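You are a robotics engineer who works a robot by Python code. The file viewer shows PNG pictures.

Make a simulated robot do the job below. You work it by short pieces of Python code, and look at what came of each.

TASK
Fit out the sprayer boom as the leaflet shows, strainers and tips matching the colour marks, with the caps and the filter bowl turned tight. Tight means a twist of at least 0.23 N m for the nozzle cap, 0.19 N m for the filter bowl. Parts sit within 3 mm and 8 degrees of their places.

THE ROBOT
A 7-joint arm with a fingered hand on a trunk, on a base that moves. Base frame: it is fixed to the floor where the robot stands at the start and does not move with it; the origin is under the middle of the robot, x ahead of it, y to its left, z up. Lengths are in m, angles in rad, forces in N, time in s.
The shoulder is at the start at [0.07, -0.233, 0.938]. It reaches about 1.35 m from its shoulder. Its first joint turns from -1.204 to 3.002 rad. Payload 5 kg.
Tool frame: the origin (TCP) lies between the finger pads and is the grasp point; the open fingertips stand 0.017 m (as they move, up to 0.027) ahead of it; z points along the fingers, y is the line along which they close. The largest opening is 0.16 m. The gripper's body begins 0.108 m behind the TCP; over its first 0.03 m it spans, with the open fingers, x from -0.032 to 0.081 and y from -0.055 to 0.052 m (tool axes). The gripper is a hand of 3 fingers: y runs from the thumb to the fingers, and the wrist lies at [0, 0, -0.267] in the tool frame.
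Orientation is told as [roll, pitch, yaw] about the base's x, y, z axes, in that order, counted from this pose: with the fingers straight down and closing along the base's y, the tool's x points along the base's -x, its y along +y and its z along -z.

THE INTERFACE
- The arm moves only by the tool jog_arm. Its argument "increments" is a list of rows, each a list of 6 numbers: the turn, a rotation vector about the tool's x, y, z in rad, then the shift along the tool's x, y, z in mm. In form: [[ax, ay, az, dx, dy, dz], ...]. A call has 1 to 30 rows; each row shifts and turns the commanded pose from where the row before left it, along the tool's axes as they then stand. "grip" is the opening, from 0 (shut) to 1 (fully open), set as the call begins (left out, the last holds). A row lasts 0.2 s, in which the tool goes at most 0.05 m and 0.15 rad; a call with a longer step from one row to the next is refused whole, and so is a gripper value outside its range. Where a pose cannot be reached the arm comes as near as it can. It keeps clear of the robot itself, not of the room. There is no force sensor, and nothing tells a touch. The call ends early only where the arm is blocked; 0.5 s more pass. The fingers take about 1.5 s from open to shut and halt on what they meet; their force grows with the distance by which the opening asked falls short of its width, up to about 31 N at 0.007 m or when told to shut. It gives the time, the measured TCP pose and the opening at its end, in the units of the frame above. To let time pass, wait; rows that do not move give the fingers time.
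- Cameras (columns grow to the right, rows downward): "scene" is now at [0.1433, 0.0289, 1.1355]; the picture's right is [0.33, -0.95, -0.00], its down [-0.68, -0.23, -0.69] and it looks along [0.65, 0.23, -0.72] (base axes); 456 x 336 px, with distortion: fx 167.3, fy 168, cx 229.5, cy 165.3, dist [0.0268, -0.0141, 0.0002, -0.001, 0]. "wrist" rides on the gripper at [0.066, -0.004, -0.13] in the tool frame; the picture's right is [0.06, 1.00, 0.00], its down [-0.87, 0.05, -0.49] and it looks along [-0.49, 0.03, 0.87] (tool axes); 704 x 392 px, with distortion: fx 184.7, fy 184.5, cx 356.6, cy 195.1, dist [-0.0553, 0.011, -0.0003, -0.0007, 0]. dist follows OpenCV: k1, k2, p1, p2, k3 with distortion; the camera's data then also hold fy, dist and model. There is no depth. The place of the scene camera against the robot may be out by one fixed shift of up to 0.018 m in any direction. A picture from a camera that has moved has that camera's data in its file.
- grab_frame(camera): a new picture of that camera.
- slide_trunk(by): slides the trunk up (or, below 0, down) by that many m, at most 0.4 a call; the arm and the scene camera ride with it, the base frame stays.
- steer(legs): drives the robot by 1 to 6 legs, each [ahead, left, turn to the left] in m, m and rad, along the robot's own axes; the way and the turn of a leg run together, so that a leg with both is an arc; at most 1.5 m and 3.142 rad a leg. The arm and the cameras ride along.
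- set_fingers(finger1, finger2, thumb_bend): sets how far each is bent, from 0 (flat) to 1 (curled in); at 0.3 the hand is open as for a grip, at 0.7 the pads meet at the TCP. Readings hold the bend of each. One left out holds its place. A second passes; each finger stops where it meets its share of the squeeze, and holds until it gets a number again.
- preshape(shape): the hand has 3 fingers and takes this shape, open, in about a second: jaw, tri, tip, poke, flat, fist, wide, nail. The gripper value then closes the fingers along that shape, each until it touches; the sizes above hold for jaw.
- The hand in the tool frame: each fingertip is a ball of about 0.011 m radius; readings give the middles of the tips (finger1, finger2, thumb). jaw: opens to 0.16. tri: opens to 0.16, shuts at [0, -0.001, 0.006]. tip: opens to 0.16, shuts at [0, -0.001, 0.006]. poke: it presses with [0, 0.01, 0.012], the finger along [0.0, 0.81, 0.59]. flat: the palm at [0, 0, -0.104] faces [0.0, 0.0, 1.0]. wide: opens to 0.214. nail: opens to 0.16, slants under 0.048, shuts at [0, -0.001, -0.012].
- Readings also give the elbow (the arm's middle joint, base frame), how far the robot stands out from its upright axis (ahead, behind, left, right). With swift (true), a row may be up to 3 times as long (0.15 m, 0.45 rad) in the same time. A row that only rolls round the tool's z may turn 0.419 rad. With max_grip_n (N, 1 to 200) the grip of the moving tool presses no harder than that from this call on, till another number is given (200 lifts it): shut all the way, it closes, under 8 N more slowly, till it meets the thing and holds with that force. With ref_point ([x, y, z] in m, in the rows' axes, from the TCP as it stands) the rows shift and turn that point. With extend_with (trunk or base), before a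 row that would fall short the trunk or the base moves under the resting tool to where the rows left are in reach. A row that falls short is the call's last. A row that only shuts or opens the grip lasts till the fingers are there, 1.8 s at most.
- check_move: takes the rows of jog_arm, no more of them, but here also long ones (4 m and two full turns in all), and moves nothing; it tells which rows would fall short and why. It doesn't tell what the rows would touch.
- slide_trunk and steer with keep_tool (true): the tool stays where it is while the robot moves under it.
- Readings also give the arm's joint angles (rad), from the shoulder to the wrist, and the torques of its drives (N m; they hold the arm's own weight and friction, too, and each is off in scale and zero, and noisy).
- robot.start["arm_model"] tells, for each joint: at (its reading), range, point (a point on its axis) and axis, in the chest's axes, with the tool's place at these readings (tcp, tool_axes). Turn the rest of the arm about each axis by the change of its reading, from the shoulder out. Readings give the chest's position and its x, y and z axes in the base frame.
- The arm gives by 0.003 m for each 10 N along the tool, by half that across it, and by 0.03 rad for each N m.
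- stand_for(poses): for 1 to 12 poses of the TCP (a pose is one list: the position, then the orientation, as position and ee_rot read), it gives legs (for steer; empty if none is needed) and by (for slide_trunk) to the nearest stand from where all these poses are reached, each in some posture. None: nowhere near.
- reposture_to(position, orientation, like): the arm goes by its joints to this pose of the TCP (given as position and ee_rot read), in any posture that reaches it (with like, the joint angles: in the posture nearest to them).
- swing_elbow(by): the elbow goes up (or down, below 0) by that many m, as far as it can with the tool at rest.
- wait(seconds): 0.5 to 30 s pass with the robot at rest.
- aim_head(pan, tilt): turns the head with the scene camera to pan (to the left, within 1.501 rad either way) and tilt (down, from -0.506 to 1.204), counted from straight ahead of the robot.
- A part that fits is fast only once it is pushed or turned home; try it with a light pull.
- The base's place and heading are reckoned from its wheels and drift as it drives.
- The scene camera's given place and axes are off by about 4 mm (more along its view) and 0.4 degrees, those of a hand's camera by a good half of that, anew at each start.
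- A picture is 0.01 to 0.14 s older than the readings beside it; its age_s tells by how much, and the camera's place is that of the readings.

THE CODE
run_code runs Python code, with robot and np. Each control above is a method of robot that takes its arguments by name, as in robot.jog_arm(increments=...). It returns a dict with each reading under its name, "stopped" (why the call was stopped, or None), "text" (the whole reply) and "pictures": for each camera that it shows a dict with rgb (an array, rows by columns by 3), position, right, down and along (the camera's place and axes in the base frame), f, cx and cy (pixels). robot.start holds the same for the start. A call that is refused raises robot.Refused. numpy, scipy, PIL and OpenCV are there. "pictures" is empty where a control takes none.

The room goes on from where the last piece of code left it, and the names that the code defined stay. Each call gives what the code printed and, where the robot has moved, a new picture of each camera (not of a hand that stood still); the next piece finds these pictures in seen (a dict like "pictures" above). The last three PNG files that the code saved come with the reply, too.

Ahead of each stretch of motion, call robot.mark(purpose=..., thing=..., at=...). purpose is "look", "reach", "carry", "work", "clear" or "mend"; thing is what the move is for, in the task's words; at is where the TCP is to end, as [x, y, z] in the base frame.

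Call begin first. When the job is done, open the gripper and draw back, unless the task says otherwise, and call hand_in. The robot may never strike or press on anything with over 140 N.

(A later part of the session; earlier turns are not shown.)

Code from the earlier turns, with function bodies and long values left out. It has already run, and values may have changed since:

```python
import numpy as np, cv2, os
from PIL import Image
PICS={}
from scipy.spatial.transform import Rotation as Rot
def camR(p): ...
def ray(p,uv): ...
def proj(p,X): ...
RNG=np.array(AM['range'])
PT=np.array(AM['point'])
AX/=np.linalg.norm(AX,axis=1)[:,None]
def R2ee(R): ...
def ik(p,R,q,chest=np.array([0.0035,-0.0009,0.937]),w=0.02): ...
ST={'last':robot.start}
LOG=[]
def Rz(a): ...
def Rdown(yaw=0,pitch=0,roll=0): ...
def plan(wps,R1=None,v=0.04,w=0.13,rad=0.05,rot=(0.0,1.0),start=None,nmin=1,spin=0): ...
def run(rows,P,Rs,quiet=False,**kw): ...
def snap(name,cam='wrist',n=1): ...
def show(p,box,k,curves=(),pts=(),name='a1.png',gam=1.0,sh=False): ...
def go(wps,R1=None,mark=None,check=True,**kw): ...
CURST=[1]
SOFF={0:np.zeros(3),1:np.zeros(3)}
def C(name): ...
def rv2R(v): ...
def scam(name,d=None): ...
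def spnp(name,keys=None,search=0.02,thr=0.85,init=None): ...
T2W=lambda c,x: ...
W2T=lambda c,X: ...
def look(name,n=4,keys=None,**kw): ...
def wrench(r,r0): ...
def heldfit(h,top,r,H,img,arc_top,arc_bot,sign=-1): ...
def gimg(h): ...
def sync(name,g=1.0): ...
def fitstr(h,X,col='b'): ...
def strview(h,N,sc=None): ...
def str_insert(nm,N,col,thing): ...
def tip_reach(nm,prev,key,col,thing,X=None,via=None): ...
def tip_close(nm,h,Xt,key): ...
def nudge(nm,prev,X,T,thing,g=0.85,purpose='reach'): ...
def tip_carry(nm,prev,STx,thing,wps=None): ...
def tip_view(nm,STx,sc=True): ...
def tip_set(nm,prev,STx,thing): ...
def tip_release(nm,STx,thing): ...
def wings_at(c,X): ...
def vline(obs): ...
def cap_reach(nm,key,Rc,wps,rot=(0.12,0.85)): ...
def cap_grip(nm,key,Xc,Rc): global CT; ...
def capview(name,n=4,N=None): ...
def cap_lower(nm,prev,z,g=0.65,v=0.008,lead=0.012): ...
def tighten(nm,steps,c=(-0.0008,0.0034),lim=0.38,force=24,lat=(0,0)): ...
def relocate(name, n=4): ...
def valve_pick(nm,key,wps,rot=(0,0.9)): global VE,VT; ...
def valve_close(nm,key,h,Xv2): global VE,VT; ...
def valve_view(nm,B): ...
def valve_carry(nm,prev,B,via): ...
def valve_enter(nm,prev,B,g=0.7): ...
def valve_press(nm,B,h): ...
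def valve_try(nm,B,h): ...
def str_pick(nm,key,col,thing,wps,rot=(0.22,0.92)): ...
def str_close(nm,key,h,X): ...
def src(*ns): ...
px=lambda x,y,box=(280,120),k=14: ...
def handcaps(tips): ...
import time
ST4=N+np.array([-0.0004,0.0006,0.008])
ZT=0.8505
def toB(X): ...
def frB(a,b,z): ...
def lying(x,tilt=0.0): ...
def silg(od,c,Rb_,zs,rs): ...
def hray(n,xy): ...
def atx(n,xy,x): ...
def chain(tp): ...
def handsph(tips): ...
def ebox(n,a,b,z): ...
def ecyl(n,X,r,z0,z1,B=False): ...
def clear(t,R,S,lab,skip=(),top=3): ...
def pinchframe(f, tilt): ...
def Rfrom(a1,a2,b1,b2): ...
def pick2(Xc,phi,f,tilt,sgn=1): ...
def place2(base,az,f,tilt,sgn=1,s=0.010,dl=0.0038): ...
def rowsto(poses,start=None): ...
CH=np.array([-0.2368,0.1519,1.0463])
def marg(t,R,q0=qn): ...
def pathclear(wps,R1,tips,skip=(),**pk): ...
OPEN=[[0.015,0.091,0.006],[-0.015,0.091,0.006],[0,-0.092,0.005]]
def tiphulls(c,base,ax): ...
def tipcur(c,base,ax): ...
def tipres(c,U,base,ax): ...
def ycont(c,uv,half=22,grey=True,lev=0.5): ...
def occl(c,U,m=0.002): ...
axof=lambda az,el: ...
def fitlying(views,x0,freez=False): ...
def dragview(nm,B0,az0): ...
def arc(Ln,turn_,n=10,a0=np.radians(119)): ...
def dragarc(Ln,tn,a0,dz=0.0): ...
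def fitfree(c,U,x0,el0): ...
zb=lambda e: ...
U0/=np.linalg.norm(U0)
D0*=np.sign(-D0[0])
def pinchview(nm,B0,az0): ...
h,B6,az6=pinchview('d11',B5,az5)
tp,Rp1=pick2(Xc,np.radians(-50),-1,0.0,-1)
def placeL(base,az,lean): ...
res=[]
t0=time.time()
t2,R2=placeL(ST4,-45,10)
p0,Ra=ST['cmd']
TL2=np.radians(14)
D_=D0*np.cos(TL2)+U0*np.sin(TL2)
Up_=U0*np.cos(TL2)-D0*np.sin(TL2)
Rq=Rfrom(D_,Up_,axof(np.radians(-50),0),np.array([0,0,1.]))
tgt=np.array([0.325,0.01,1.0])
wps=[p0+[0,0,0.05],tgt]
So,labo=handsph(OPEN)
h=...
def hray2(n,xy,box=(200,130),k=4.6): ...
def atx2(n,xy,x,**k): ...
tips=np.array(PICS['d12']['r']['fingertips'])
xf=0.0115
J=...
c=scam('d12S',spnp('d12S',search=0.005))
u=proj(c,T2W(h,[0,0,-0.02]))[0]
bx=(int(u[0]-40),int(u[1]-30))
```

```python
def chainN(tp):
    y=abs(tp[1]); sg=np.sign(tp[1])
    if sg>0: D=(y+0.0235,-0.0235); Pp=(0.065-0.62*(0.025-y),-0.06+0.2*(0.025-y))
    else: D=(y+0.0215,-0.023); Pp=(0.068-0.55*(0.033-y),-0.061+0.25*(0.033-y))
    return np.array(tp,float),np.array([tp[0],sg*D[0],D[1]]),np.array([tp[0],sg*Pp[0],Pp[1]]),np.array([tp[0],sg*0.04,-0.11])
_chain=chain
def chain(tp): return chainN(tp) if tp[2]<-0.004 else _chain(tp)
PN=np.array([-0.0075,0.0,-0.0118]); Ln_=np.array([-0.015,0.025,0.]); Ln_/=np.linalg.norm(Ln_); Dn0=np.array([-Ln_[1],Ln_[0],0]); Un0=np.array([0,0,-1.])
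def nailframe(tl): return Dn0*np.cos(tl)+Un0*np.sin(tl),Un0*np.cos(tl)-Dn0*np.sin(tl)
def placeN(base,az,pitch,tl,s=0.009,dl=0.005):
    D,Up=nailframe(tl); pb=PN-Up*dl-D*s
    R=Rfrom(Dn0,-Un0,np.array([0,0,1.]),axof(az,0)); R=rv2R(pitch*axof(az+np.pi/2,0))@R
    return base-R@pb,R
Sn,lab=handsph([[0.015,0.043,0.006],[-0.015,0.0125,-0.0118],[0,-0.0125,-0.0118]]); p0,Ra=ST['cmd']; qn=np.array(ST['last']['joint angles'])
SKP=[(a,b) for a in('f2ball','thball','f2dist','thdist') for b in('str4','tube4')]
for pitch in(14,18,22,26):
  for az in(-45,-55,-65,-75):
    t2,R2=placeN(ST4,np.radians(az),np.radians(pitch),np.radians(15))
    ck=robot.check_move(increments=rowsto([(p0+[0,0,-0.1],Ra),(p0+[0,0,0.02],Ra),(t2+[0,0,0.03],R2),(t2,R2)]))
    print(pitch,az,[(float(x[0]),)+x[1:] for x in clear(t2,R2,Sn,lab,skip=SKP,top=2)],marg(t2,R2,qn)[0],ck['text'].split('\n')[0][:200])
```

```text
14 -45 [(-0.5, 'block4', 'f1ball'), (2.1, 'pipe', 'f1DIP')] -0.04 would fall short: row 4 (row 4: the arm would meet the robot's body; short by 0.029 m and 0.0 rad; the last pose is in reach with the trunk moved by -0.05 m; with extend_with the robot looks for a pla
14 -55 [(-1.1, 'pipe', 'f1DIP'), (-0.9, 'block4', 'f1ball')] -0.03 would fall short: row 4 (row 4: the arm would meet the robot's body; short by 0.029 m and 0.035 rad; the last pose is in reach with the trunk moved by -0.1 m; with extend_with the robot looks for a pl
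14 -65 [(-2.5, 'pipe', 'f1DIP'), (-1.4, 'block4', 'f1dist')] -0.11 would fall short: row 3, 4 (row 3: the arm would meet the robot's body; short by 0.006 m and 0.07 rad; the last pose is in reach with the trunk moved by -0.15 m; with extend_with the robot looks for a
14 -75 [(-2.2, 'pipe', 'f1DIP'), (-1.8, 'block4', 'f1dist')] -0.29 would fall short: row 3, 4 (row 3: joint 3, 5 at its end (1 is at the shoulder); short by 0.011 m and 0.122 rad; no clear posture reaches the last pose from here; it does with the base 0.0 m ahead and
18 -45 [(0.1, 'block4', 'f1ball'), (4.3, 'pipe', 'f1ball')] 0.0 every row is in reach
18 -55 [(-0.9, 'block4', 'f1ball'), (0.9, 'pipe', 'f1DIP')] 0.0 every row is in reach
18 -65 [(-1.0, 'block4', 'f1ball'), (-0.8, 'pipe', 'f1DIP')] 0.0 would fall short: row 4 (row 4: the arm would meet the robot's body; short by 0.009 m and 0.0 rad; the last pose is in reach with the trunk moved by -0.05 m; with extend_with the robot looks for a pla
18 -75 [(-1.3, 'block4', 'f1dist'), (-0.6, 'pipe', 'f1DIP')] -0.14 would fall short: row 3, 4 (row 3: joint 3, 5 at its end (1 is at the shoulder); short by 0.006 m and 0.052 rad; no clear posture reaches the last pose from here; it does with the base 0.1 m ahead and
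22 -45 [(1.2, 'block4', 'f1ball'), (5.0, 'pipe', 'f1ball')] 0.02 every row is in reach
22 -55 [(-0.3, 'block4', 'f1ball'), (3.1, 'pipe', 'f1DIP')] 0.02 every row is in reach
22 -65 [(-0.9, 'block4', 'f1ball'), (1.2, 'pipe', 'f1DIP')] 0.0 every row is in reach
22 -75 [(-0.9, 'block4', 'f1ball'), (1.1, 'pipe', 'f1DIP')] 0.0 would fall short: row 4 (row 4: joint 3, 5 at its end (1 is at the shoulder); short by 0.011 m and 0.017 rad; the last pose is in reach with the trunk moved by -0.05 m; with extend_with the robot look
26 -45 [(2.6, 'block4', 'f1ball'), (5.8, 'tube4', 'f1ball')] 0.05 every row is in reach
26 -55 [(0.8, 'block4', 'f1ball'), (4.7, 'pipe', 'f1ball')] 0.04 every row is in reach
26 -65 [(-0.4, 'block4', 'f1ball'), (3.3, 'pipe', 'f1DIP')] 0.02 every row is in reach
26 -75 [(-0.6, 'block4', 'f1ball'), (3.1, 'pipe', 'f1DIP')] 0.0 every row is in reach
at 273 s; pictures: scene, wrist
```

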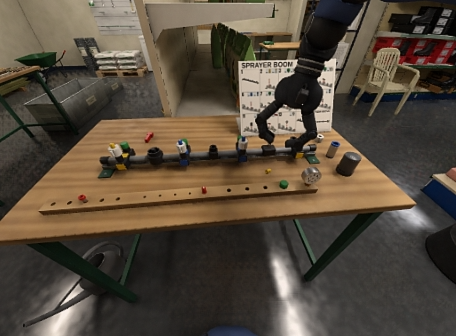

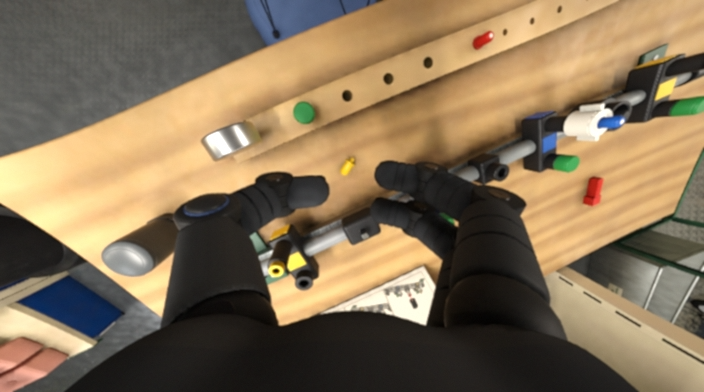

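```python
def pickV(Xc,phi):
    R=Rfrom(-Dn0,Un0,axof(phi,0),np.array([0,0,1.])); return np.r_[Xc[:2],ZT+0.0115]-R@PN,R
def placeV(base,az,pitch,s=0.009,dl=0.005):
    pb=PN-Un0*dl+Dn0*s; R=Rfrom(-Dn0,-Un0,np.array([0,0,1.]),axof(az,0)); R=rv2R(pitch*axof(az+np.pi/2,0))@R
    return base-R@pb,R
Xc=B6+0.009*axof(np.radians(-50),0); tp,Rp1=pickV(Xc,np.radians(-50))
So_,lab=handsph([[0.015,0.021,-0.0118],[-0.015,0.021,-0.0118],[0,-0.021,-0.0118]]); Sc_,_=handsph([[0.015,0.009,-0.0118],[-0.015,0.0125,-0.0118],[0,-0.0125,-0.0118]])
print('pick',np.degrees(R2ee(Rp1)),clear(tp,Rp1,So_,lab,skip=[('f','table'),('th','table')],top=4))
for pitch in(5,10):
    print(pitch,[(az,)+[(float(x[0]),)+x[1:] for x in clear(*placeV(ST4,np.radians(az),np.radians(pitch)),Sc_,lab,skip=SKP,top=1)][0] for az in(-65,-58,-50,-42,-35,45,52,60)])
print({tuple(np.round(l['robot x, y, heading'],2)) for l in LOG if 'robot x, y, heading' in l}); print(AX.round(2),PT.round(3))
B0=np.array([-0.2433,0.1575,0]); CO=CH-B0
def ikw(t,R,q,base,hd,dz):
    Rh=Rz(hd); return ik(Rh.T@(t-base),Rh.T@R,q,CO+[0,0,dz])
mg=lambda q,e:float(np.minimum(q-RNG[:,0],RNG[:,1]-q).min()) if e<0.01 else -float(e)
res=[]; t0=time.time()
t2,R2=placeV(ST4,np.radians(-46),np.radians(7))
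for hd in(0,-0.5,0.4):
  for bx in(-0.243,-0.35,-0.45):
    for by in(0.157,0.35,0.5,0.65):
      for dz in(-0.2,0,0.2):
        base=np.array([bx,by,0]); q,e=ikw(tp,Rp1,np.array([2.3,0.6,-2.1,1.8,-1.1,0.7,-1.2]),base,hd,dz); m1=mg(q,e)
        if m1<0.05: continue
        q2=q
        for s_ in(0.5,1.0):
            Ri=rv2R(s_*Rot.from_matrix(R2@Rp1.T).as_rotvec())@Rp1; q2,e=ikw(tp+[0,0,0.1]+(t2-tp-[0,0,0.1])*s_,Ri,q2,base,hd,dz)
        res.append((round(min(m1,mg(q2,e)),2),hd,bx,by,dz,round(m1,2),np.round(q2,2).tolist()))
for x in sorted(res,reverse=True)[:16]: print(x)
print(time.time()-t0)
```

```text
pick [  0.       0.     160.9638] [(np.float64(4.1), 'block3', 'thPIP'), (np.float64(10.3), 'cap3', 'thprox'), (np.float64(10.9), 'tube3', 'thPIP'), (np.float64(18.0), 'wing3', 'thprox')]
5 [(-65, 11.5, 'stem', 'thprox'), (-58, 13.0, 'stem', 'thprox'), (-50, 14.9, 'tube4', 'thDIP'), (-42, 15.0, 'tube4', 'thDIP'), (-35, 15.0, 'tube4', 'thDIP'), (45, 11.3, 'gauge', 'thprox'), (52, 14.8, 'tube4', 'thDIP'), (60, 14.4, 'bowl', 'wrist')]
10 [(-65, 15.2, 'tube4', 'thDIP'), (-58, 15.2, 'tube4', 'thDIP'), (-50, 15.3, 'tube4', 'thDIP'), (-42, 15.4, 'tube4', 'thDIP'), (-35, 15.4, 'tube4', 'thDIP'), (45, 12.5, 'gauge', 'thprox'), (52, 15.2, 'tube4', 'thDIP'), (60, 15.1, 'tube4', 'thDIP')]
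{(np.float64(0.0), np.float64(0.0), np.float64(0.0)), (np.float64(-0.18), np.float64(0.28), np.float64(-0.01)), (np.float64(-0.24), np.float64(0.16), np.float64(-0.0))}
[[ 0.   -1.    0.  ]
 [ 0.86 -0.   -0.51]
 [ 0.51  0.05  0.86]
 [-0.54  0.79  0.27]
 [ 0.18 -0.21  0.96]
 [ 0.76  0.65  0.  ]
 [ 0.01 -0.   -1.  ]] [[ 0.066 -0.144  0.001]
 [ 0.066 -0.232  0.001]
 [ 0.151 -0.223  0.146]
 [ 0.376 -0.181  0.468]
 [ 0.73   0.054  0.494]
 [ 0.789 -0.014  0.468]
 [ 0.79  -0.014  0.413]]
(0.32, -0.5, -0.45, 0.5, 0.2, 0.32, [1.57, 0.42, -1.96, 1.63, -0.62, -1.45, -2.69])
(0.3, 0.4, -0.243, 0.65, 0.2, 0.46, [-0.37, 2.11, -0.89, 2.22, -0.85, -1.57, -1.48])
(0.27, 0.4, -0.35, 0.5, 0.2, 0.39, [0.32, 1.82, -1.05, 2.25, -0.32, -1.68, -2.64])
(0.27, -0.5, -0.35, 0.65, 0, 0.27, [1.89, 0.73, -1.99, 1.84, -0.75, -1.22, -2.67])
(0.25, -0.5, -0.243, 0.65, 0, 0.25, [1.81, 0.94, -1.85, 2.06, -0.8, -1.31, -2.75])
(0.2, 0, -0.35, 0.5, 0.2, 0.2, [1.25, 1.24, -1.6, 2.11, -0.83, -1.72, -2.61])
(0.18, -0.5, -0.35, 0.5, -0.2, 0.23, [2.4, 0.32, -2.25, 1.89, -1.29, -0.78, -1.86])
(0.16, -0.5, -0.45, 0.65, 0, 0.19, [1.8, 0.6, -1.92, 1.61, -0.61, -1.16, -2.84])
(0.15, -0.5, -0.243, 0.5, -0.2, 0.26, [2.58, 0.34, -2.37, 2.14, -1.32, -0.75, -1.67])
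(0.14, -0.5, -0.35, 0.35, -0.2, 0.33, [2.57, -0.03, -2.34, 1.94, -1.33, -0.53, -1.51])
(0.14, -0.5, -0.45, 0.35, -0.2, 0.24, [2.4, -0.03, -2.26, 1.67, -1.33, -0.59, -1.72])
(0.13, 0, -0.243, 0.5, 0.2, 0.13, [0.97, 1.37, -1.37, 2.31, -0.84, -1.82, -2.6])
(0.13, -0.5, -0.243, 0.65, -0.2, 0.13, [2.18, 0.84, -1.88, 2.0, -1.23, -1.0, -2.41])
(0.13, -0.5, -0.243, 0.35, -0.2, 0.32, [2.72, -0.03, -2.37, 2.2, -1.34, -0.5, -1.32])
(0.13, -0.5, -0.45, 0.5, 0, 0.3, [1.9, 0.32, -2.0, 1.65, -1.33, -1.15, -2.01])
(0.11, -0.5, -0.35, 0.5, 0, 0.32, [2.21, 0.15, -2.46, 1.92, -1.36, -0.95, -1.47])
10.373582124710083
at 273 s; pictures: none, as the robot has not moved
```

```python
def handsph2(tips):
    S,lab=handsph(tips); ex_=[];lb=[]
    for nm,tp_ in zip(('f1','f2','th'),tips):
        T,D,Pp,M=chain(tp_)
        for J_,r_,w,l in((D,0.0115,0.0125 if nm=='th' else 0.0115,'DIP'),(Pp,0.0145,0.017 if nm=='th' else 0.0135,'PIP')):
            for a in np.linspace(0,2*np.pi,10,endpoint=False):
                for s_ in(-1,1): ex_.append(np.r_[J_+[s_*(w-0.002),(r_-0.002)*np.cos(a),(r_-0.002)*np.sin(a)],0.002]); lb.append(nm+l)
    return np.vstack([S,ex_]),lab+lb
for y in(0.0185,0.021):
  So_,lab2=handsph2([[0.015,y,-0.0118],[-0.015,y,-0.0118],[0,-y,-0.0118]])
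  for dyaw in(-12,-6,0,6,12):
    o=[]
    for rl in(0,4,8):
        Xc=B6+0.0105*axof(np.radians(-50),0); tp,R_=pickV(Xc,np.radians(-50+dyaw)); Q=rv2R(np.radians(rl)*axof(np.radians(-50+dyaw),0)); X0=tp+R_@PN
        x=clear(X0+Q@(tp-X0),Q@R_,So_,lab2,skip=[('f','table'),('th','table')],top=1)[0]; o.append((rl,float(x[0]))+x[1:])
    print(y,dyaw,o, (Q@R_@np.array([0,-1,0]))[2].round(2))
tp,Rp1=pickV(Xc,np.radians(-50)); p0,Ra=ST['cmd']; hd0=-0.005
def emul(base,hd,dz,az,pitch):
    M=Rz(hd0-hd); T=lambda t,R:(B0+M@(t-np.r_[base,0])-[0,0,dz],M@R)
    t2,R2=placeV(ST4,np.radians(az),np.radians(pitch)); t3,R3=placeV(ST4,np.radians(az),np.radians(pitch-7))
    ps=[T(p0,Rdown(np.radians(60))),T(tp+[0,0,0.1],Rp1),T(tp,Rp1),T(tp+[0,0,0.13],Rp1),T(t2+[0,0,0.03],R2),T(t2,R2),T(t3-[0,0,0.01],R3)]
    return robot.check_move(increments=rowsto(ps))['text'].split('\n')[0][:150]
for cand in(((-0.243,0.157),0,0.3),((-0.243,0.157),-0.5,-0.2),((-0.243,0.35),-0.5,-0.2),((-0.3,0.35),-0.5,-0.1),((-0.3,0.4),-0.5,0),((-0.3,0.45),-0.5,0.2),((-0.243,0.5),0,0.2),((-0.35,0.5),-0.5,0),((-0.3,0.3),-0.8,-0.1),((-0.3,0.3),-0.8,0.1)):
    print(cand,emul(*cand,-42,7))
```

```text
0.0185 -12 [(0, 7.1, 'pipe', 'thPIP'), (4, 9.6, 'block3', 'thPIP'), (8, 12.1, 'block3', 'thPIP')] 0.12
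0.0185 -6 [(0, 5.7, 'block3', 'thPIP'), (4, 9.2, 'block3', 'thPIP'), (8, 12.9, 'block3', 'thPIP')] 0.12
0.0185 0 [(0, 6.0, 'block3', 'thPIP'), (4, 9.8, 'block3', 'thPIP'), (8, 14.0, 'block3', 'thPIP')] 0.12
0.0185 6 [(0, 5.7, 'block3', 'thPIP'), (4, 9.4, 'block3', 'thPIP'), (8, 13.7, 'block3', 'thPIP')] 0.12
0.0185 12 [(0, 4.7, 'block3', 'thPIP'), (4, 8.0, 'block3', 'thPIP'), (8, 11.9, 'block3', 'thPIP')] 0.12
0.021 -12 [(0, 6.9, 'pipe', 'thPIP'), (4, 8.6, 'block3', 'thPIP'), (8, 11.2, 'block3', 'thPIP')] 0.12
0.021 -6 [(0, 5.1, 'block3', 'thPIP'), (4, 8.0, 'block3', 'thPIP'), (8, 12.0, 'block3', 'thPIP')] 0.12
0.021 0 [(0, 4.9, 'block3', 'thPIP'), (4, 8.8, 'block3', 'thPIP'), (8, 13.2, 'block3', 'thPIP')] 0.12
0.021 6 [(0, 4.6, 'block3', 'thPIP'), (4, 8.5, 'block3', 'thPIP'), (8, 13.0, 'block3', 'thPIP')] 0.12
0.021 12 [(0, 3.6, 'block3', 'thPIP'), (4, 6.9, 'block3', 'thPIP'), (8, 11.2, 'block3', 'thPIP')] 0.12
((-0.243, 0.157), 0, 0.3) would fall short: row 5, 6, 7 (row 5: joint 3, 5 at its end (1 is at the shoulder); short by 0.042 m and 0.489 rad; another posture of the arm reaches
((-0.243, 0.157), -0.5, -0.2) would fall short: row 6, 7 (row 6: the arm would meet the robot's body; short by 0.01 m and 0.0 rad; the last pose is in reach with the trunk moved by
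((-0.243, 0.35), -0.5, -0.2) every row is in reach
((-0.3, 0.35), -0.5, -0.1) every row is in reach
((-0.3, 0.4), -0.5, 0) would fall short: row 7 (row 7: joint 3, 5 at its end (1 is at the shoulder); short by 0.008 m and 0.105 rad; another posture of the arm reaches the l
((-0.3, 0.45), -0.5, 0.2) would fall short: row 5, 6, 7 (row 5: joint 3, 5 at its end (1 is at the shoulder); short by 0.009 m and 0.122 rad; another posture of the arm reaches
((-0.243, 0.5), 0, 0.2) would fall short: row 5, 6, 7 (row 5: joint 3, 5 at its end (1 is at the shoulder); short by 0.056 m and 0.646 rad; another posture of the arm reaches
((-0.35, 0.5), -0.5, 0) every row is in reach
((-0.3, 0.3), -0.8, -0.1) would fall short: row 5, 7 (row 5: the arm would meet the robot's body; short by 0.004 m and 0.035 rad; another posture of the arm reaches the last po
((-0.3, 0.3), -0.8, 0.1) would fall short: row 5, 6, 7 (row 5: the arm would meet the robot's body; short by 0.017 m and 0.192 rad; another posture of the arm reaches the last
at 273 s; pictures: scene, wrist
```

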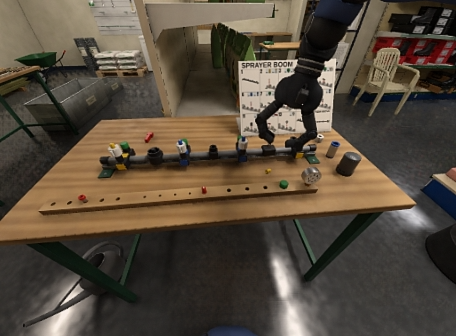

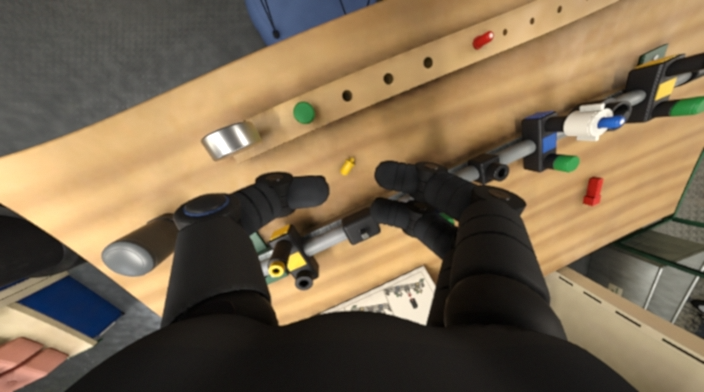

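```python
for cand in(((-0.28,0.35),-0.5,-0.15),((-0.3,0.37),-0.5,-0.15),((-0.28,0.35),-0.4,-0.15),((-0.32,0.37),-0.45,-0.12)):
    print(cand,[emul(*cand,az,7)[:22] for az in(-36,-44,-52,-60)])
    o={}
    for k,(X,yw) in dict(capA=((0.535,-0.235,0.87),154),n4=((0.404,-0.096,1.0),80),n4b=((0.46,-0.091,1.0),5),g4=((0.265,-0.012,0.89),95),el=((0.43,-0.234,1.0),95),bowl=((0.35,-0.25,1.05),95),fil=((0.389,0.404,1.06),5),lever=((0.57,0.5,0.87),50),gauge=((0.27,-0.09,0.92),5),gp=((0.407,0.205,1.02),5)).items():
        q,e=ikw(np.array(X),Rdown(np.radians(yw)),np.array([2.3,0.4,-2.0,1.9,-1.1,0.7,np.radians(95-yw)]),np.r_[cand[0],0],cand[1],cand[2]); o[k]=round(mg(q,e),2)
    print('   ',o)
robot.mark(purpose='look',thing='floor beside the base',at=list(map(float,ST['cmd'][0])))
r=robot.aim_head(pan=1.45,tilt=1.15); p=robot.grab_frame(camera='scene')['pictures']['scene']
a=np.linspace(0,2*np.pi,60); show(p,(0,0,456,336),3,[proj(p,np.c_[-0.3+0.4*np.cos(a),0.37+0.4*np.sin(a),0*a][:31])],name='a1.png',gam=0.7)
```

```text
((-0.28, 0.35), -0.5, -0.15) ['every row is in reach', 'every row is in reach', 'would fall short: row ', 'would fall short: row ']
    {'capA': 0.0, 'n4': 0.15, 'n4b': 0.06, 'g4': 0.3, 'el': 0.0, 'bowl': 0.0, 'fil': 0.09, 'lever': -0.75, 'gauge': 0.26, 'gp': 0.3}
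((-0.3, 0.37), -0.5, -0.15) ['every row is in reach', 'every row is in reach', 'every row is in reach', 'would fall short: row ']
    {'capA': -0.08, 'n4': 0.1, 'n4b': 0.0, 'g4': 0.3, 'el': -0.07, 'bowl': -0.08, 'fil': 0.08, 'lever': -0.76, 'gauge': 0.26, 'gp': 0.28}
((-0.28, 0.35), -0.4, -0.15) ['every row is in reach', 'every row is in reach', 'every row is in reach', 'would fall short: row ']
    {'capA': 0.0, 'n4': 0.12, 'n4b': 0.05, 'g4': 0.27, 'el': 0.0, 'bowl': -0.05, 'fil': 0.16, 'lever': -0.47, 'gauge': 0.22, 'gp': 0.34}
((-0.32, 0.37), -0.45, -0.12) ['every row is in reach', 'every row is in reach', 'every row is in reach', 'would fall short: row ']
    {'capA': -0.05, 'n4': 0.11, 'n4b': 0.01, 'g4': 0.3, 'el': -0.02, 'bowl': -0.02, 'fil': 0.1, 'lever': -0.69, 'gauge': 0.25, 'gp': 0.32}
at 275 s; pictures: scene, wrist, a1.png
```

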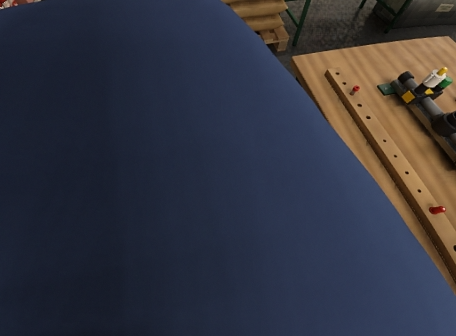

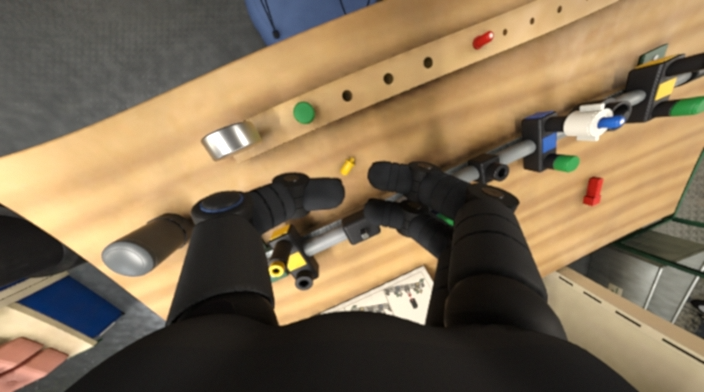

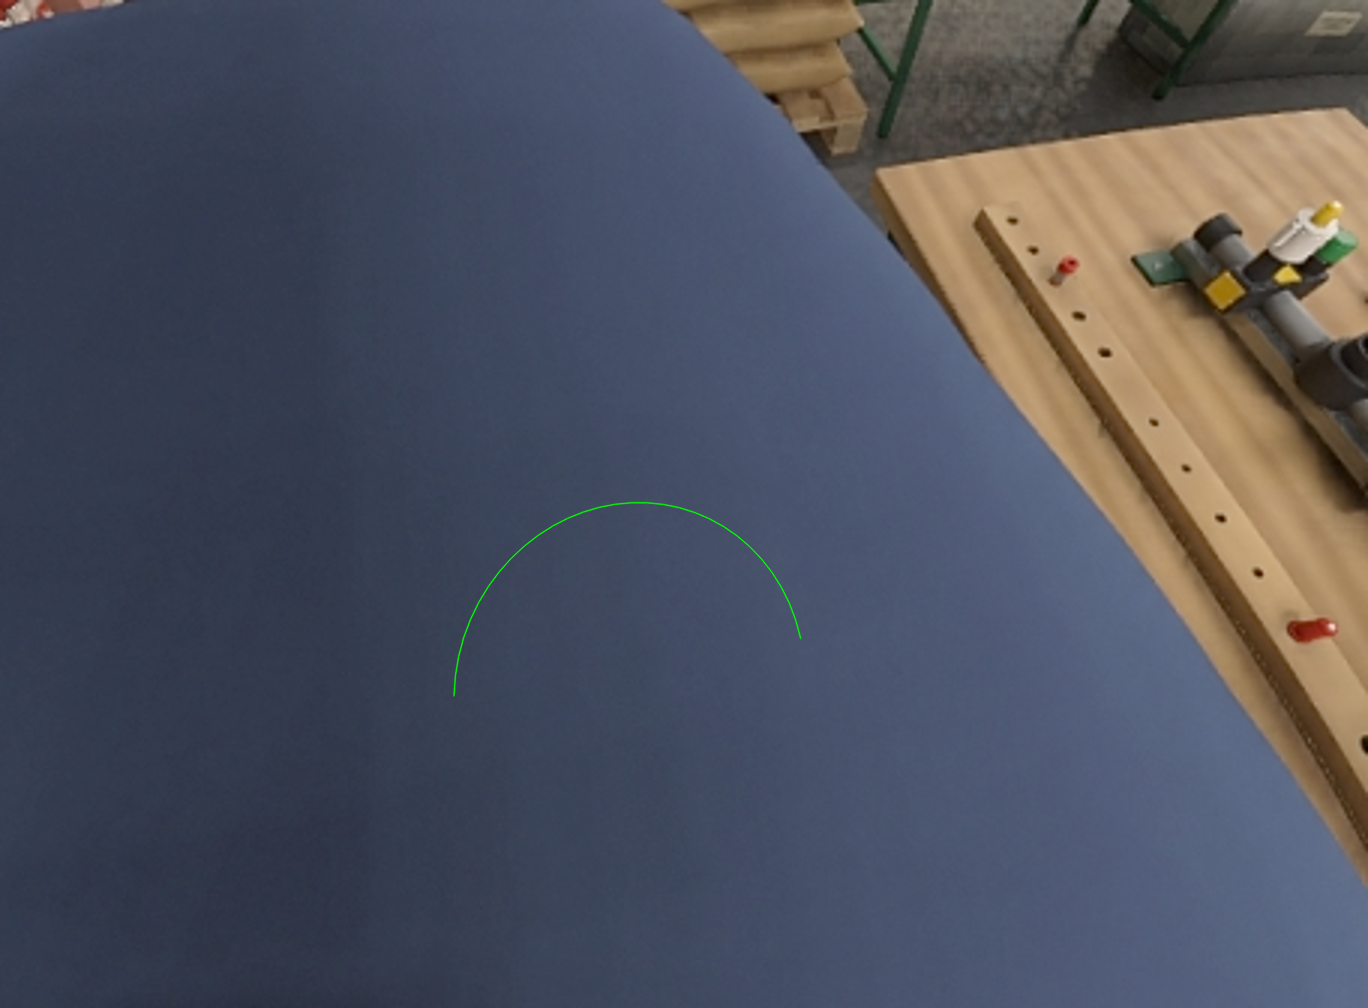

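```python
robot.mark(purpose='look',thing='yellow tip',at=list(map(float,ST['cmd'][0])))
r=robot.aim_head(pan=0.0,tilt=0.62); ST['last']=r; print(r['fingertips'])
a=np.linspace(0,2*np.pi,120); ims=[]
for n in('s4a','s2a'):
    c=C(n); cur=[]
    for rr in(0.3,0.45):
        X=np.c_[-0.29+rr*np.cos(a),0.36+rr*np.sin(a),0*a]; pc=(X-c['position'])@camR(c); ok=(pc[:,2]>0.1)&(np.hypot(pc[:,0],pc[:,1])/pc[:,2]<2.3); cur.append(proj(c,X[ok]))
    ims.append(show(c,(400,0,704,392),2.4,pts=cur,name=None,gam=0.6))
Image.fromarray(np.hstack(ims)).save('a1.png')
h=look('d13',8); show(h,(280,150,440,230),9,name='a2.png',gam=0.4,sh=True)
```

```text
[[0.0151, 0.0218, -0.0114], [-0.0149, 0.0223, -0.0124], [-0.0006, -0.0241, -0.013]]
  pnp [ 0.1 -0.   0.7  0.4 -0.3 -0.5] screwL(0.0,0.1) n4b(-0.2,-0.0) gp(0.2,-0.0) g4(0.1,0.1)
d13 est [0.335  0.0104 0.9751] [ 0.1674  0.186  -0.336 ] est-cmd [-0.   0.4  0.1] [-3.  4. -3.]
at 277 s; pictures: scene, wrist, a1.png, a2.png
```

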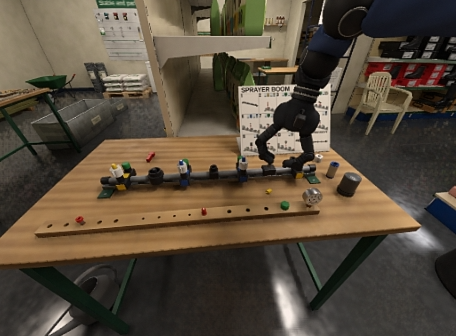

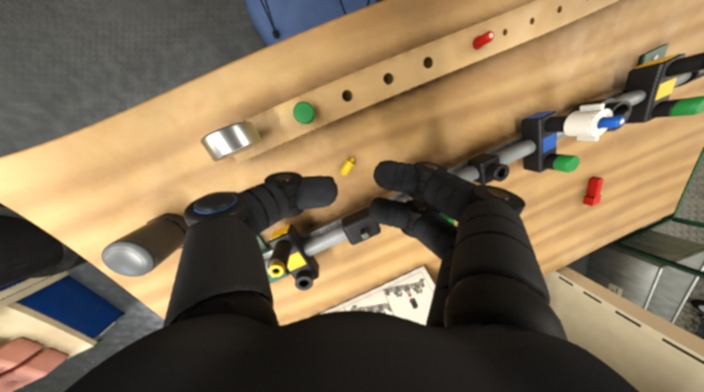

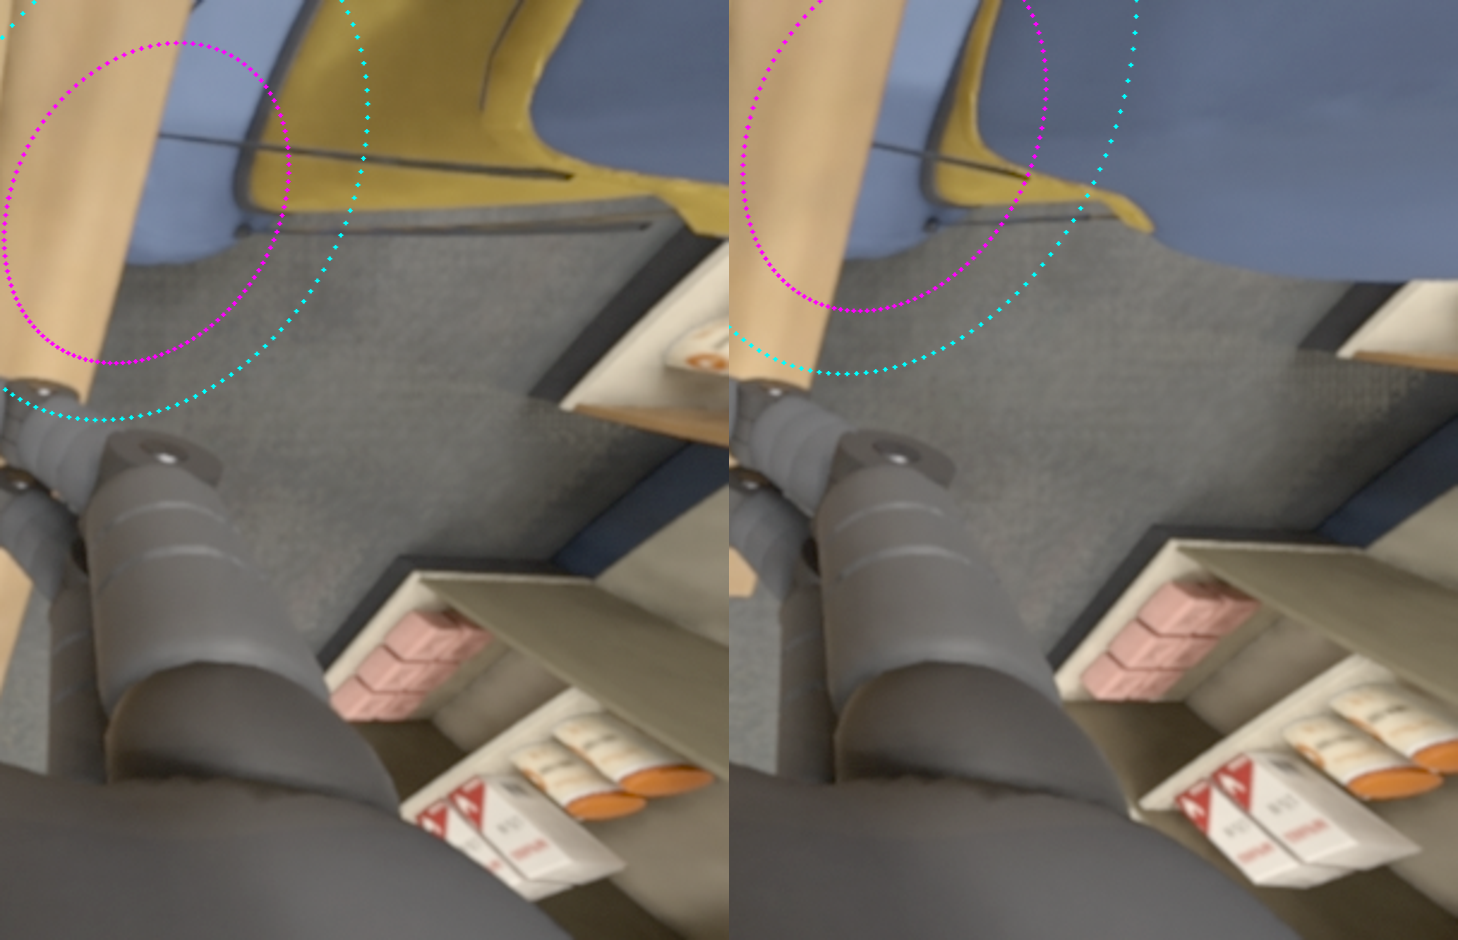

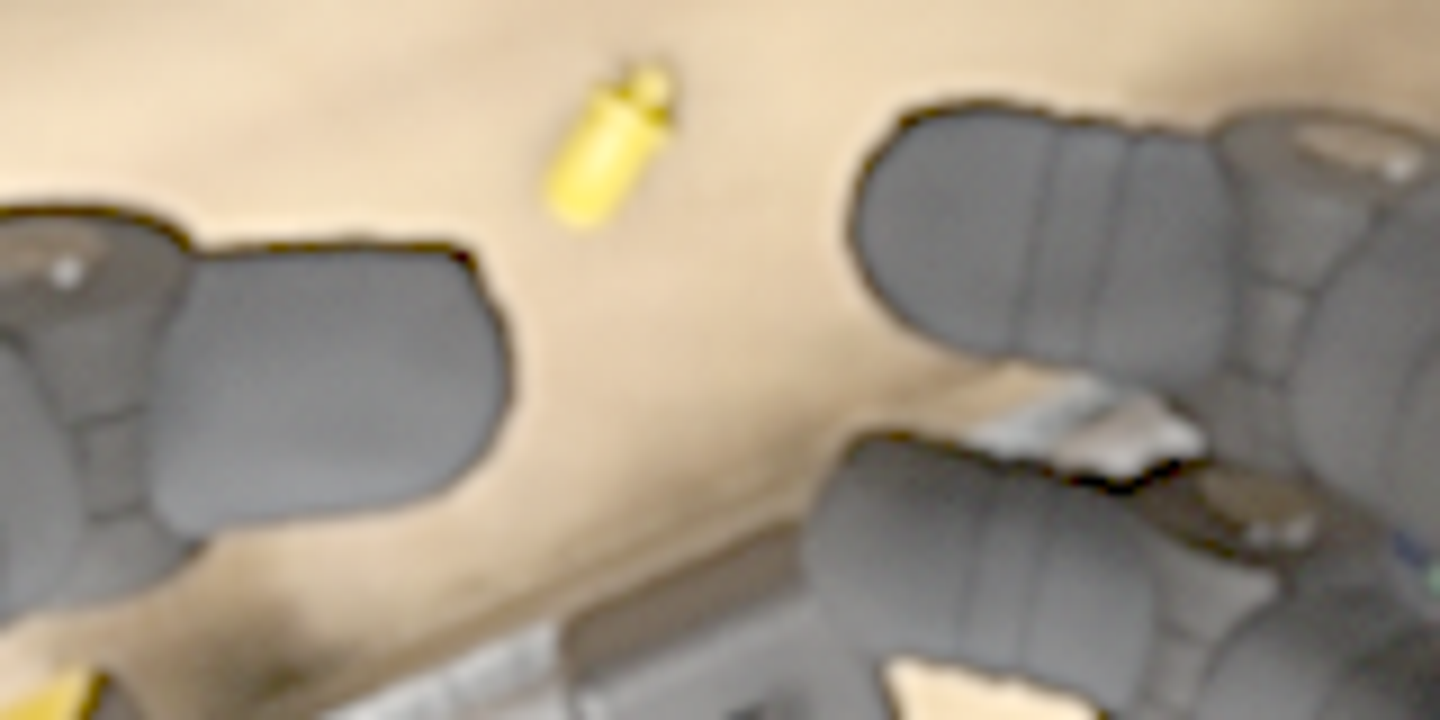

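```python
tips=np.array(PICS['d13']['r']['fingertips']); kw=dict(box=(280,150),k=9)
for w in(0.004,0.005,0.006,0.007):
    print(w,[np.round((atx2('d13',xy,tips[i][0]+w,**kw)-tips[i])*1000,1).tolist() for i,xy in((0,(900,117)),(1,(860,437)),(2,(470,250)))])
th=-0.415; dW=np.array([-0.28+0.2433,0.35-0.1575]); dB=Rz(0.005)[:2,:2]@dW
V=np.array([[np.sin(th),-(1-np.cos(th))],[1-np.cos(th),np.sin(th)]])/th; al=np.linalg.solve(V,dB); print(al)
robot.mark(purpose='mend',thing='yellow tip',at=list(map(float,ST['cmd'][0])))
r=robot.steer(legs=[[float(al[0]),float(al[1]),th]],keep_tool=True); print(r['stopped'],r['position'],r['ee_rot'],r['robot x, y, heading'],r['joint angles'])
if r['stopped'] is None:
    r=robot.slide_trunk(by=-0.15,keep_tool=True); print(r['stopped'],r['position'],r['ee_rot'],r['chest position'],r['joint angles'],r['elbow'])
ST['last']=r; LOG.append({k:v for k,v in r.items() if k!='pictures'})
CURST[0]=3; SOFF[3]=np.zeros(3); h=relocate('d14',6)
```

```text
0.004 [[4.0, -4.4, 11.3], [4.0, -5.0, 10.8], [4.0, 5.5, 16.0]]
0.005 [[5.0, -4.8, 8.4], [5.0, -5.2, 9.1], [5.0, 5.8, 13.8]]
0.006 [[6.0, -5.3, 5.5], [6.0, -5.5, 7.3], [6.0, 6.1, 11.6]]
0.007 [[7.0, -5.7, 2.6], [7.0, -5.8, 5.6], [7.0, 6.3, 9.3]]
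[-0.077   0.1817]
None [0.3344, 0.0051, 0.9751] [0.169, 0.188, -0.346] [-0.2764, 0.3498, -0.432] [2.306, 0.449, -2.063, 1.772, -1.189, 0.84, 1.251]
None [0.3344, 0.0046, 0.9758] [0.169, 0.188, -0.346] [-0.2716, 0.3463, 0.8982] [2.492, 0.356, -2.122, 1.593, -1.349, 1.084, 1.049] [-0.0672, -0.1831, 1.3167]
d14 screwL:0.95(-1.1,-0.3) n4b:0.98(1.3,1.8) gp:0.95(0.3,0.1) g4:0.99(1.2,0.6)
stand offset [-0.5274 -0.773  -3.2139]
  pnp [-0.1 -0.1  0.5  0.  -0.3 -0.4] screwL(-0.0,0.1) n4b(-0.3,-0.0) gp(0.2,-0.1) g4(0.0,0.1)
[0.3338 0.004  0.9764] [ 0.1692  0.1883 -0.3498]
at 284 s; pictures: scene, wrist
```

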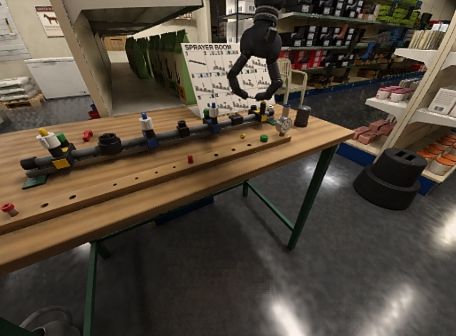

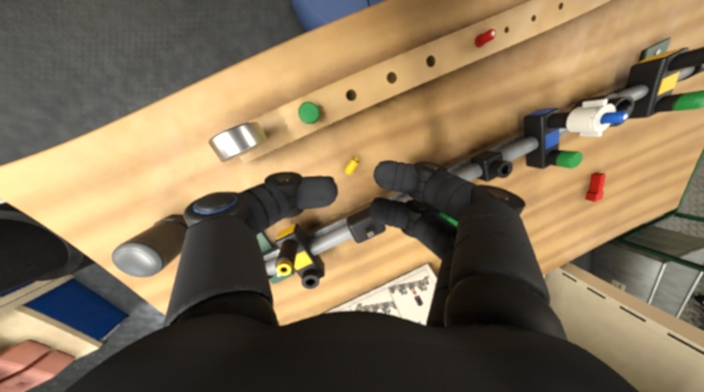

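```python
azT=np.radians(-50); SPn=0.0105
def pickpose(B,az,dz=0.0,rl=3):
    X0=np.r_[(B+SPn*axof(az,0))[:2],ZT+0.0103+dz]; R=rv2R(np.radians(rl)*axof(az,0))@Rfrom(-Dn0,Un0,axof(az,0),np.array([0,0,1.])); return X0-R@PN,R
tp,Rp1=pickpose(B6,azT,0.025); p0,Ra=ST['cmd']; wps=[np.r_[tp[:2]+[-0.005,-0.003],0.965],tp]
pk=dict(v=0.03,w=0.145,rad=0.02,rot=(0,0.62),spin=np.pi)
NT=[[0.015,0.022,-0.0118],[-0.015,0.022,-0.0118],[0,-0.024,-0.0125]]
rows,P,Rs=plan(wps,Rp1,**pk); print(len(rows),np.round([p[2] for p in P],3))
# roll quickly while high, then sink
def twostage(wps,R1,spin,n1,n2):
    p0,Ra=ST['cmd']; rv=Rot.from_matrix(Rz(-spin)@R1@Ra.T).as_rotvec(); sm=lambda x:x*x*(3-2*x); n=n1+n2-2; P=[];Rs=[]
    for i in range(n+1):
        a=min(1,i/n1); a=0.5*a+0.5*sm(a); b=sm(np.clip((i-n1+2)/n2,0,1)); P.append(p0+(wps[0]-p0)*a+(wps[1]-wps[0])*b); Rs.append(Rz(spin*a)@rv2R(rv*a)@Ra)
    rows=[list(map(float,np.r_[Rot.from_matrix(Rs[i].T@Rs[i+1]).as_rotvec(),Rs[i].T@(P[i+1]-P[i])*1000])) for i in range(n)]
    return rows,np.array(P),Rs
rows,P,Rs=twostage(wps,Rp1,np.pi,14,7); print(np.abs(np.array(rows)).max(0))
Sx,lb=handsph2(NT); o=sorted((clear(P[i],Rs[i],Sx,lb,top=1)[0],i) for i in range(len(P))); print(o[:3])
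ck=robot.check_move(increments=rows); print(ck['text'][:100])
if o[0][0][0]>8 and 'every row' in ck['text']:
    robot.mark(purpose='mend',thing='yellow tip',at=list(map(float,tp))); r=run(rows,P,Rs,swift=True); print(r['fingertips'])
    PP=PN; h,B7,az7=pinchview('d15',B6,azT)
```

```text
38 [0.976 0.976 0.974 0.973 0.971 0.968 0.966 0.963 0.961 0.958 0.955 0.952 0.949 0.946 0.943 0.94  0.937 0.934 0.931 0.928 0.925 0.922 0.919 0.916
 0.913 0.91  0.908 0.905 0.902 0.899 0.896 0.893 0.89  0.887 0.884 0.881 0.878 0.875 0.874]
[ 0.0543  0.0184  0.28    1.458   1.3128 19.3586]
[((np.float64(7.5), 'cap3', 'thPIP'), 19), ((np.float64(7.7), 'cap3', 'thPIP'), 18), ((np.float64(8.3), 'cap3', 'thPIP'), 17)]
every row is in reach
fingertips at the last pose, as now bent (base frame): [[0.361, -0.012, 0.884]
at 284 s; pictures: scene, wrist
```

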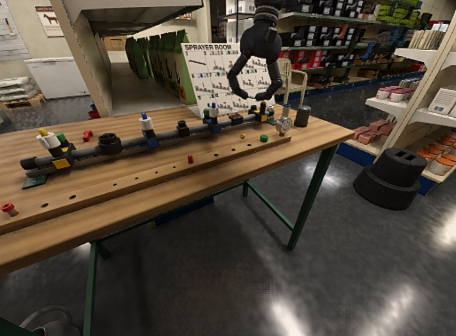

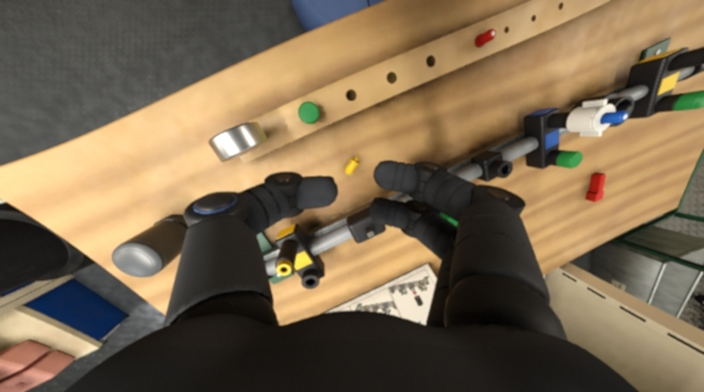

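```python
tph=tp+np.array([-0.002,-0.005,0]); wps=[np.r_[tph[:2]+[-0.005,-0.003],0.965],tph]
rows,P,Rs=twostage(wps,Rp1,np.pi,14,7)
Sx,lb=handsph2([[0.015,0.021,-0.0118],[-0.015,0.021,-0.0118],[0,-0.022,-0.0125]]); o=sorted((clear(P[i],Rs[i],Sx,lb,top=1)[0],i) for i in range(len(P))); print(o[:2])
ck=robot.check_move(increments=rows)
if o[0][0][0]>9 and 'every row' in ck['text']:
    robot.mark(purpose='mend',thing='yellow tip',at=list(map(float,tph))); r=run(rows,P,Rs,swift=True,grip=0.125,max_grip_n=10); print(r['fingertips'])
    PP=PN; h,B7,az7=pinchview('d15',B6,azT)
```

```text
[((np.float64(13.1), 'gauge', 'f2PIP'), 18), ((np.float64(13.4), 'gauge', 'f2PIP'), 19)]
t 288.5 pos [0.3527 0.0085 0.8735] rot [-0.044, 0.027, 2.813] w 0.0187 | meas-cmd mm [ 1.2  0.2 -0.7] mrad [-1.  0.  4.] stopped None
   q [2.482, 0.36, -2.166, 1.82, -1.091, 0.744, -1.833] tau [38.27, -0.23, 10.75, -10.77, 0.07, -0.27, -0.4]
[[0.015, 0.0195, -0.0113], [-0.0149, 0.0207, -0.0101], [-0.0008, -0.0223, -0.0136]]
  pnp [ 0.5  0.7 -0.6 -1.2  0.2  0. ] gp(0.1,-0.1) lab3(-0.2,0.1) val3(0.0,-0.1)
d15 est [0.3522 0.0084 0.873 ] [-0.0426  0.0272  2.8097] est-cmd [ 0.7  0.1 -1.2] [-2.  0.  1.]
base [0.3386 0.0234 0.8579] [-0.082   0.1245  0.8579] az -48.1 bleed -0.39 rms 0.73
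   f2 along 17.3 across -25.7 height 31.3
   th along 8.7 across 18.5 height 37.0
   pinch along 13.7 across -4.1 height 34.1
at 288 s; pictures: scene, wrist, a1.png
```

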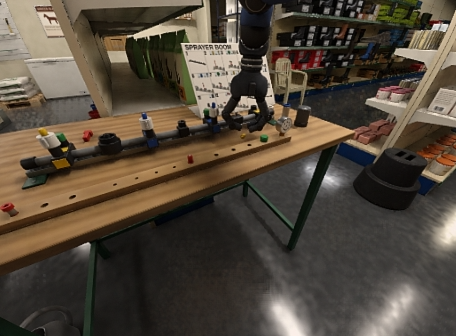

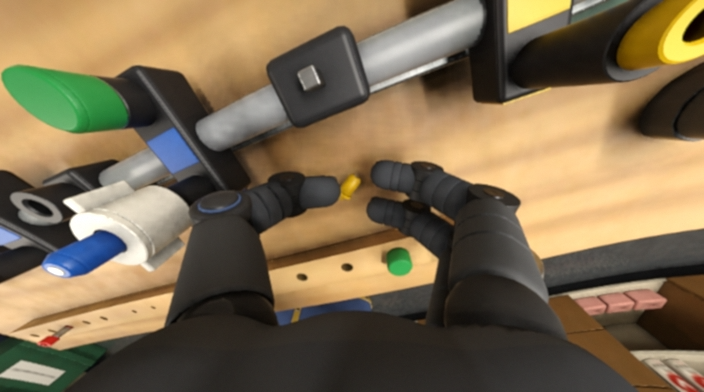

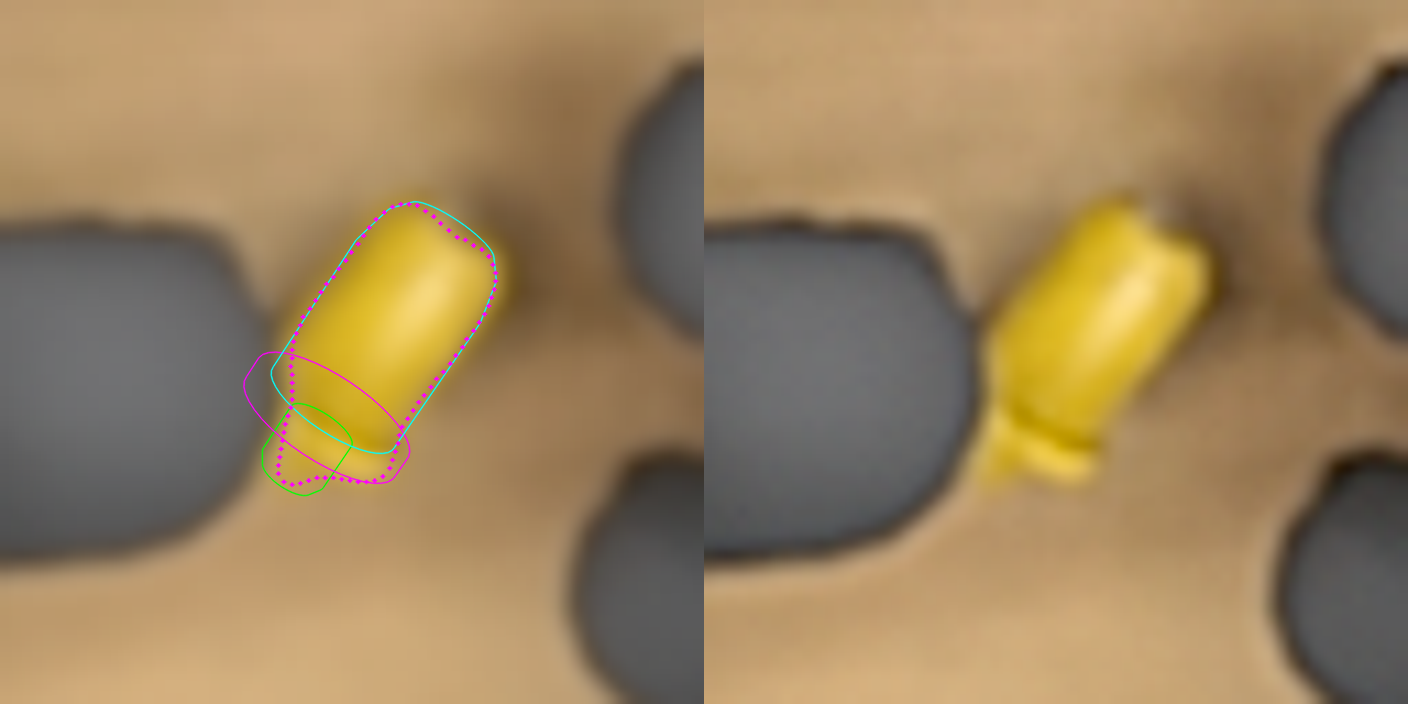

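```python
B7=np.array([0.3388,0.0234,0.8579]); azT=np.radians(-49); FREE=ST['last']
h=sync('d15',0.7); tp,Rp1=pickpose(B7,azT,0.0013,2)
r=go([tp+[0,0,0.012],tp],Rp1,mark=('mend','yellow tip'),v=0.005,rad=0.004,rot=(0,0.5)); wrench(r,FREE); print(r['fingertips'])
h,B8,az8=pinchview('d16',B7,azT)
```

```text
t 290.1 pos [0.3526 0.0137 0.8518] rot [-0.039, 0.025, 2.824] w 0.0187 | meas-cmd mm [-0.5  0.3  1.4] mrad [  6. -10.  -2.] stopped None
   q [2.456, 0.354, -2.161, 1.838, -1.079, 0.712, -1.82] tau [35.92, -2.49, 11.12, -9.34, 0.5, 0.07, -0.47]
   push N [-1.1  2.  -2.9] twist(cw) -0.07
[[0.015, 0.0195, -0.0113], [-0.0149, 0.0207, -0.0101], [-0.0008, -0.0223, -0.0136]]
d16 no landmarks
d16 est [0.3518 0.0142 0.8515] [-0.039   0.025   2.8212] est-cmd [-1.3  0.7  1.1] [  6. -10.  -5.]
base [0.3383 0.0234 0.8579] [-0.0822  0.1245  0.8579] az -50.8 bleed -0.71 rms 0.62
   f2 along 14.2 across -21.3 height 9.9
   th along 3.0 across 22.3 height 15.5
   pinch along 9.4 across 0.0 height 12.6
at 290 s; pictures: scene, wrist, a1.png
```

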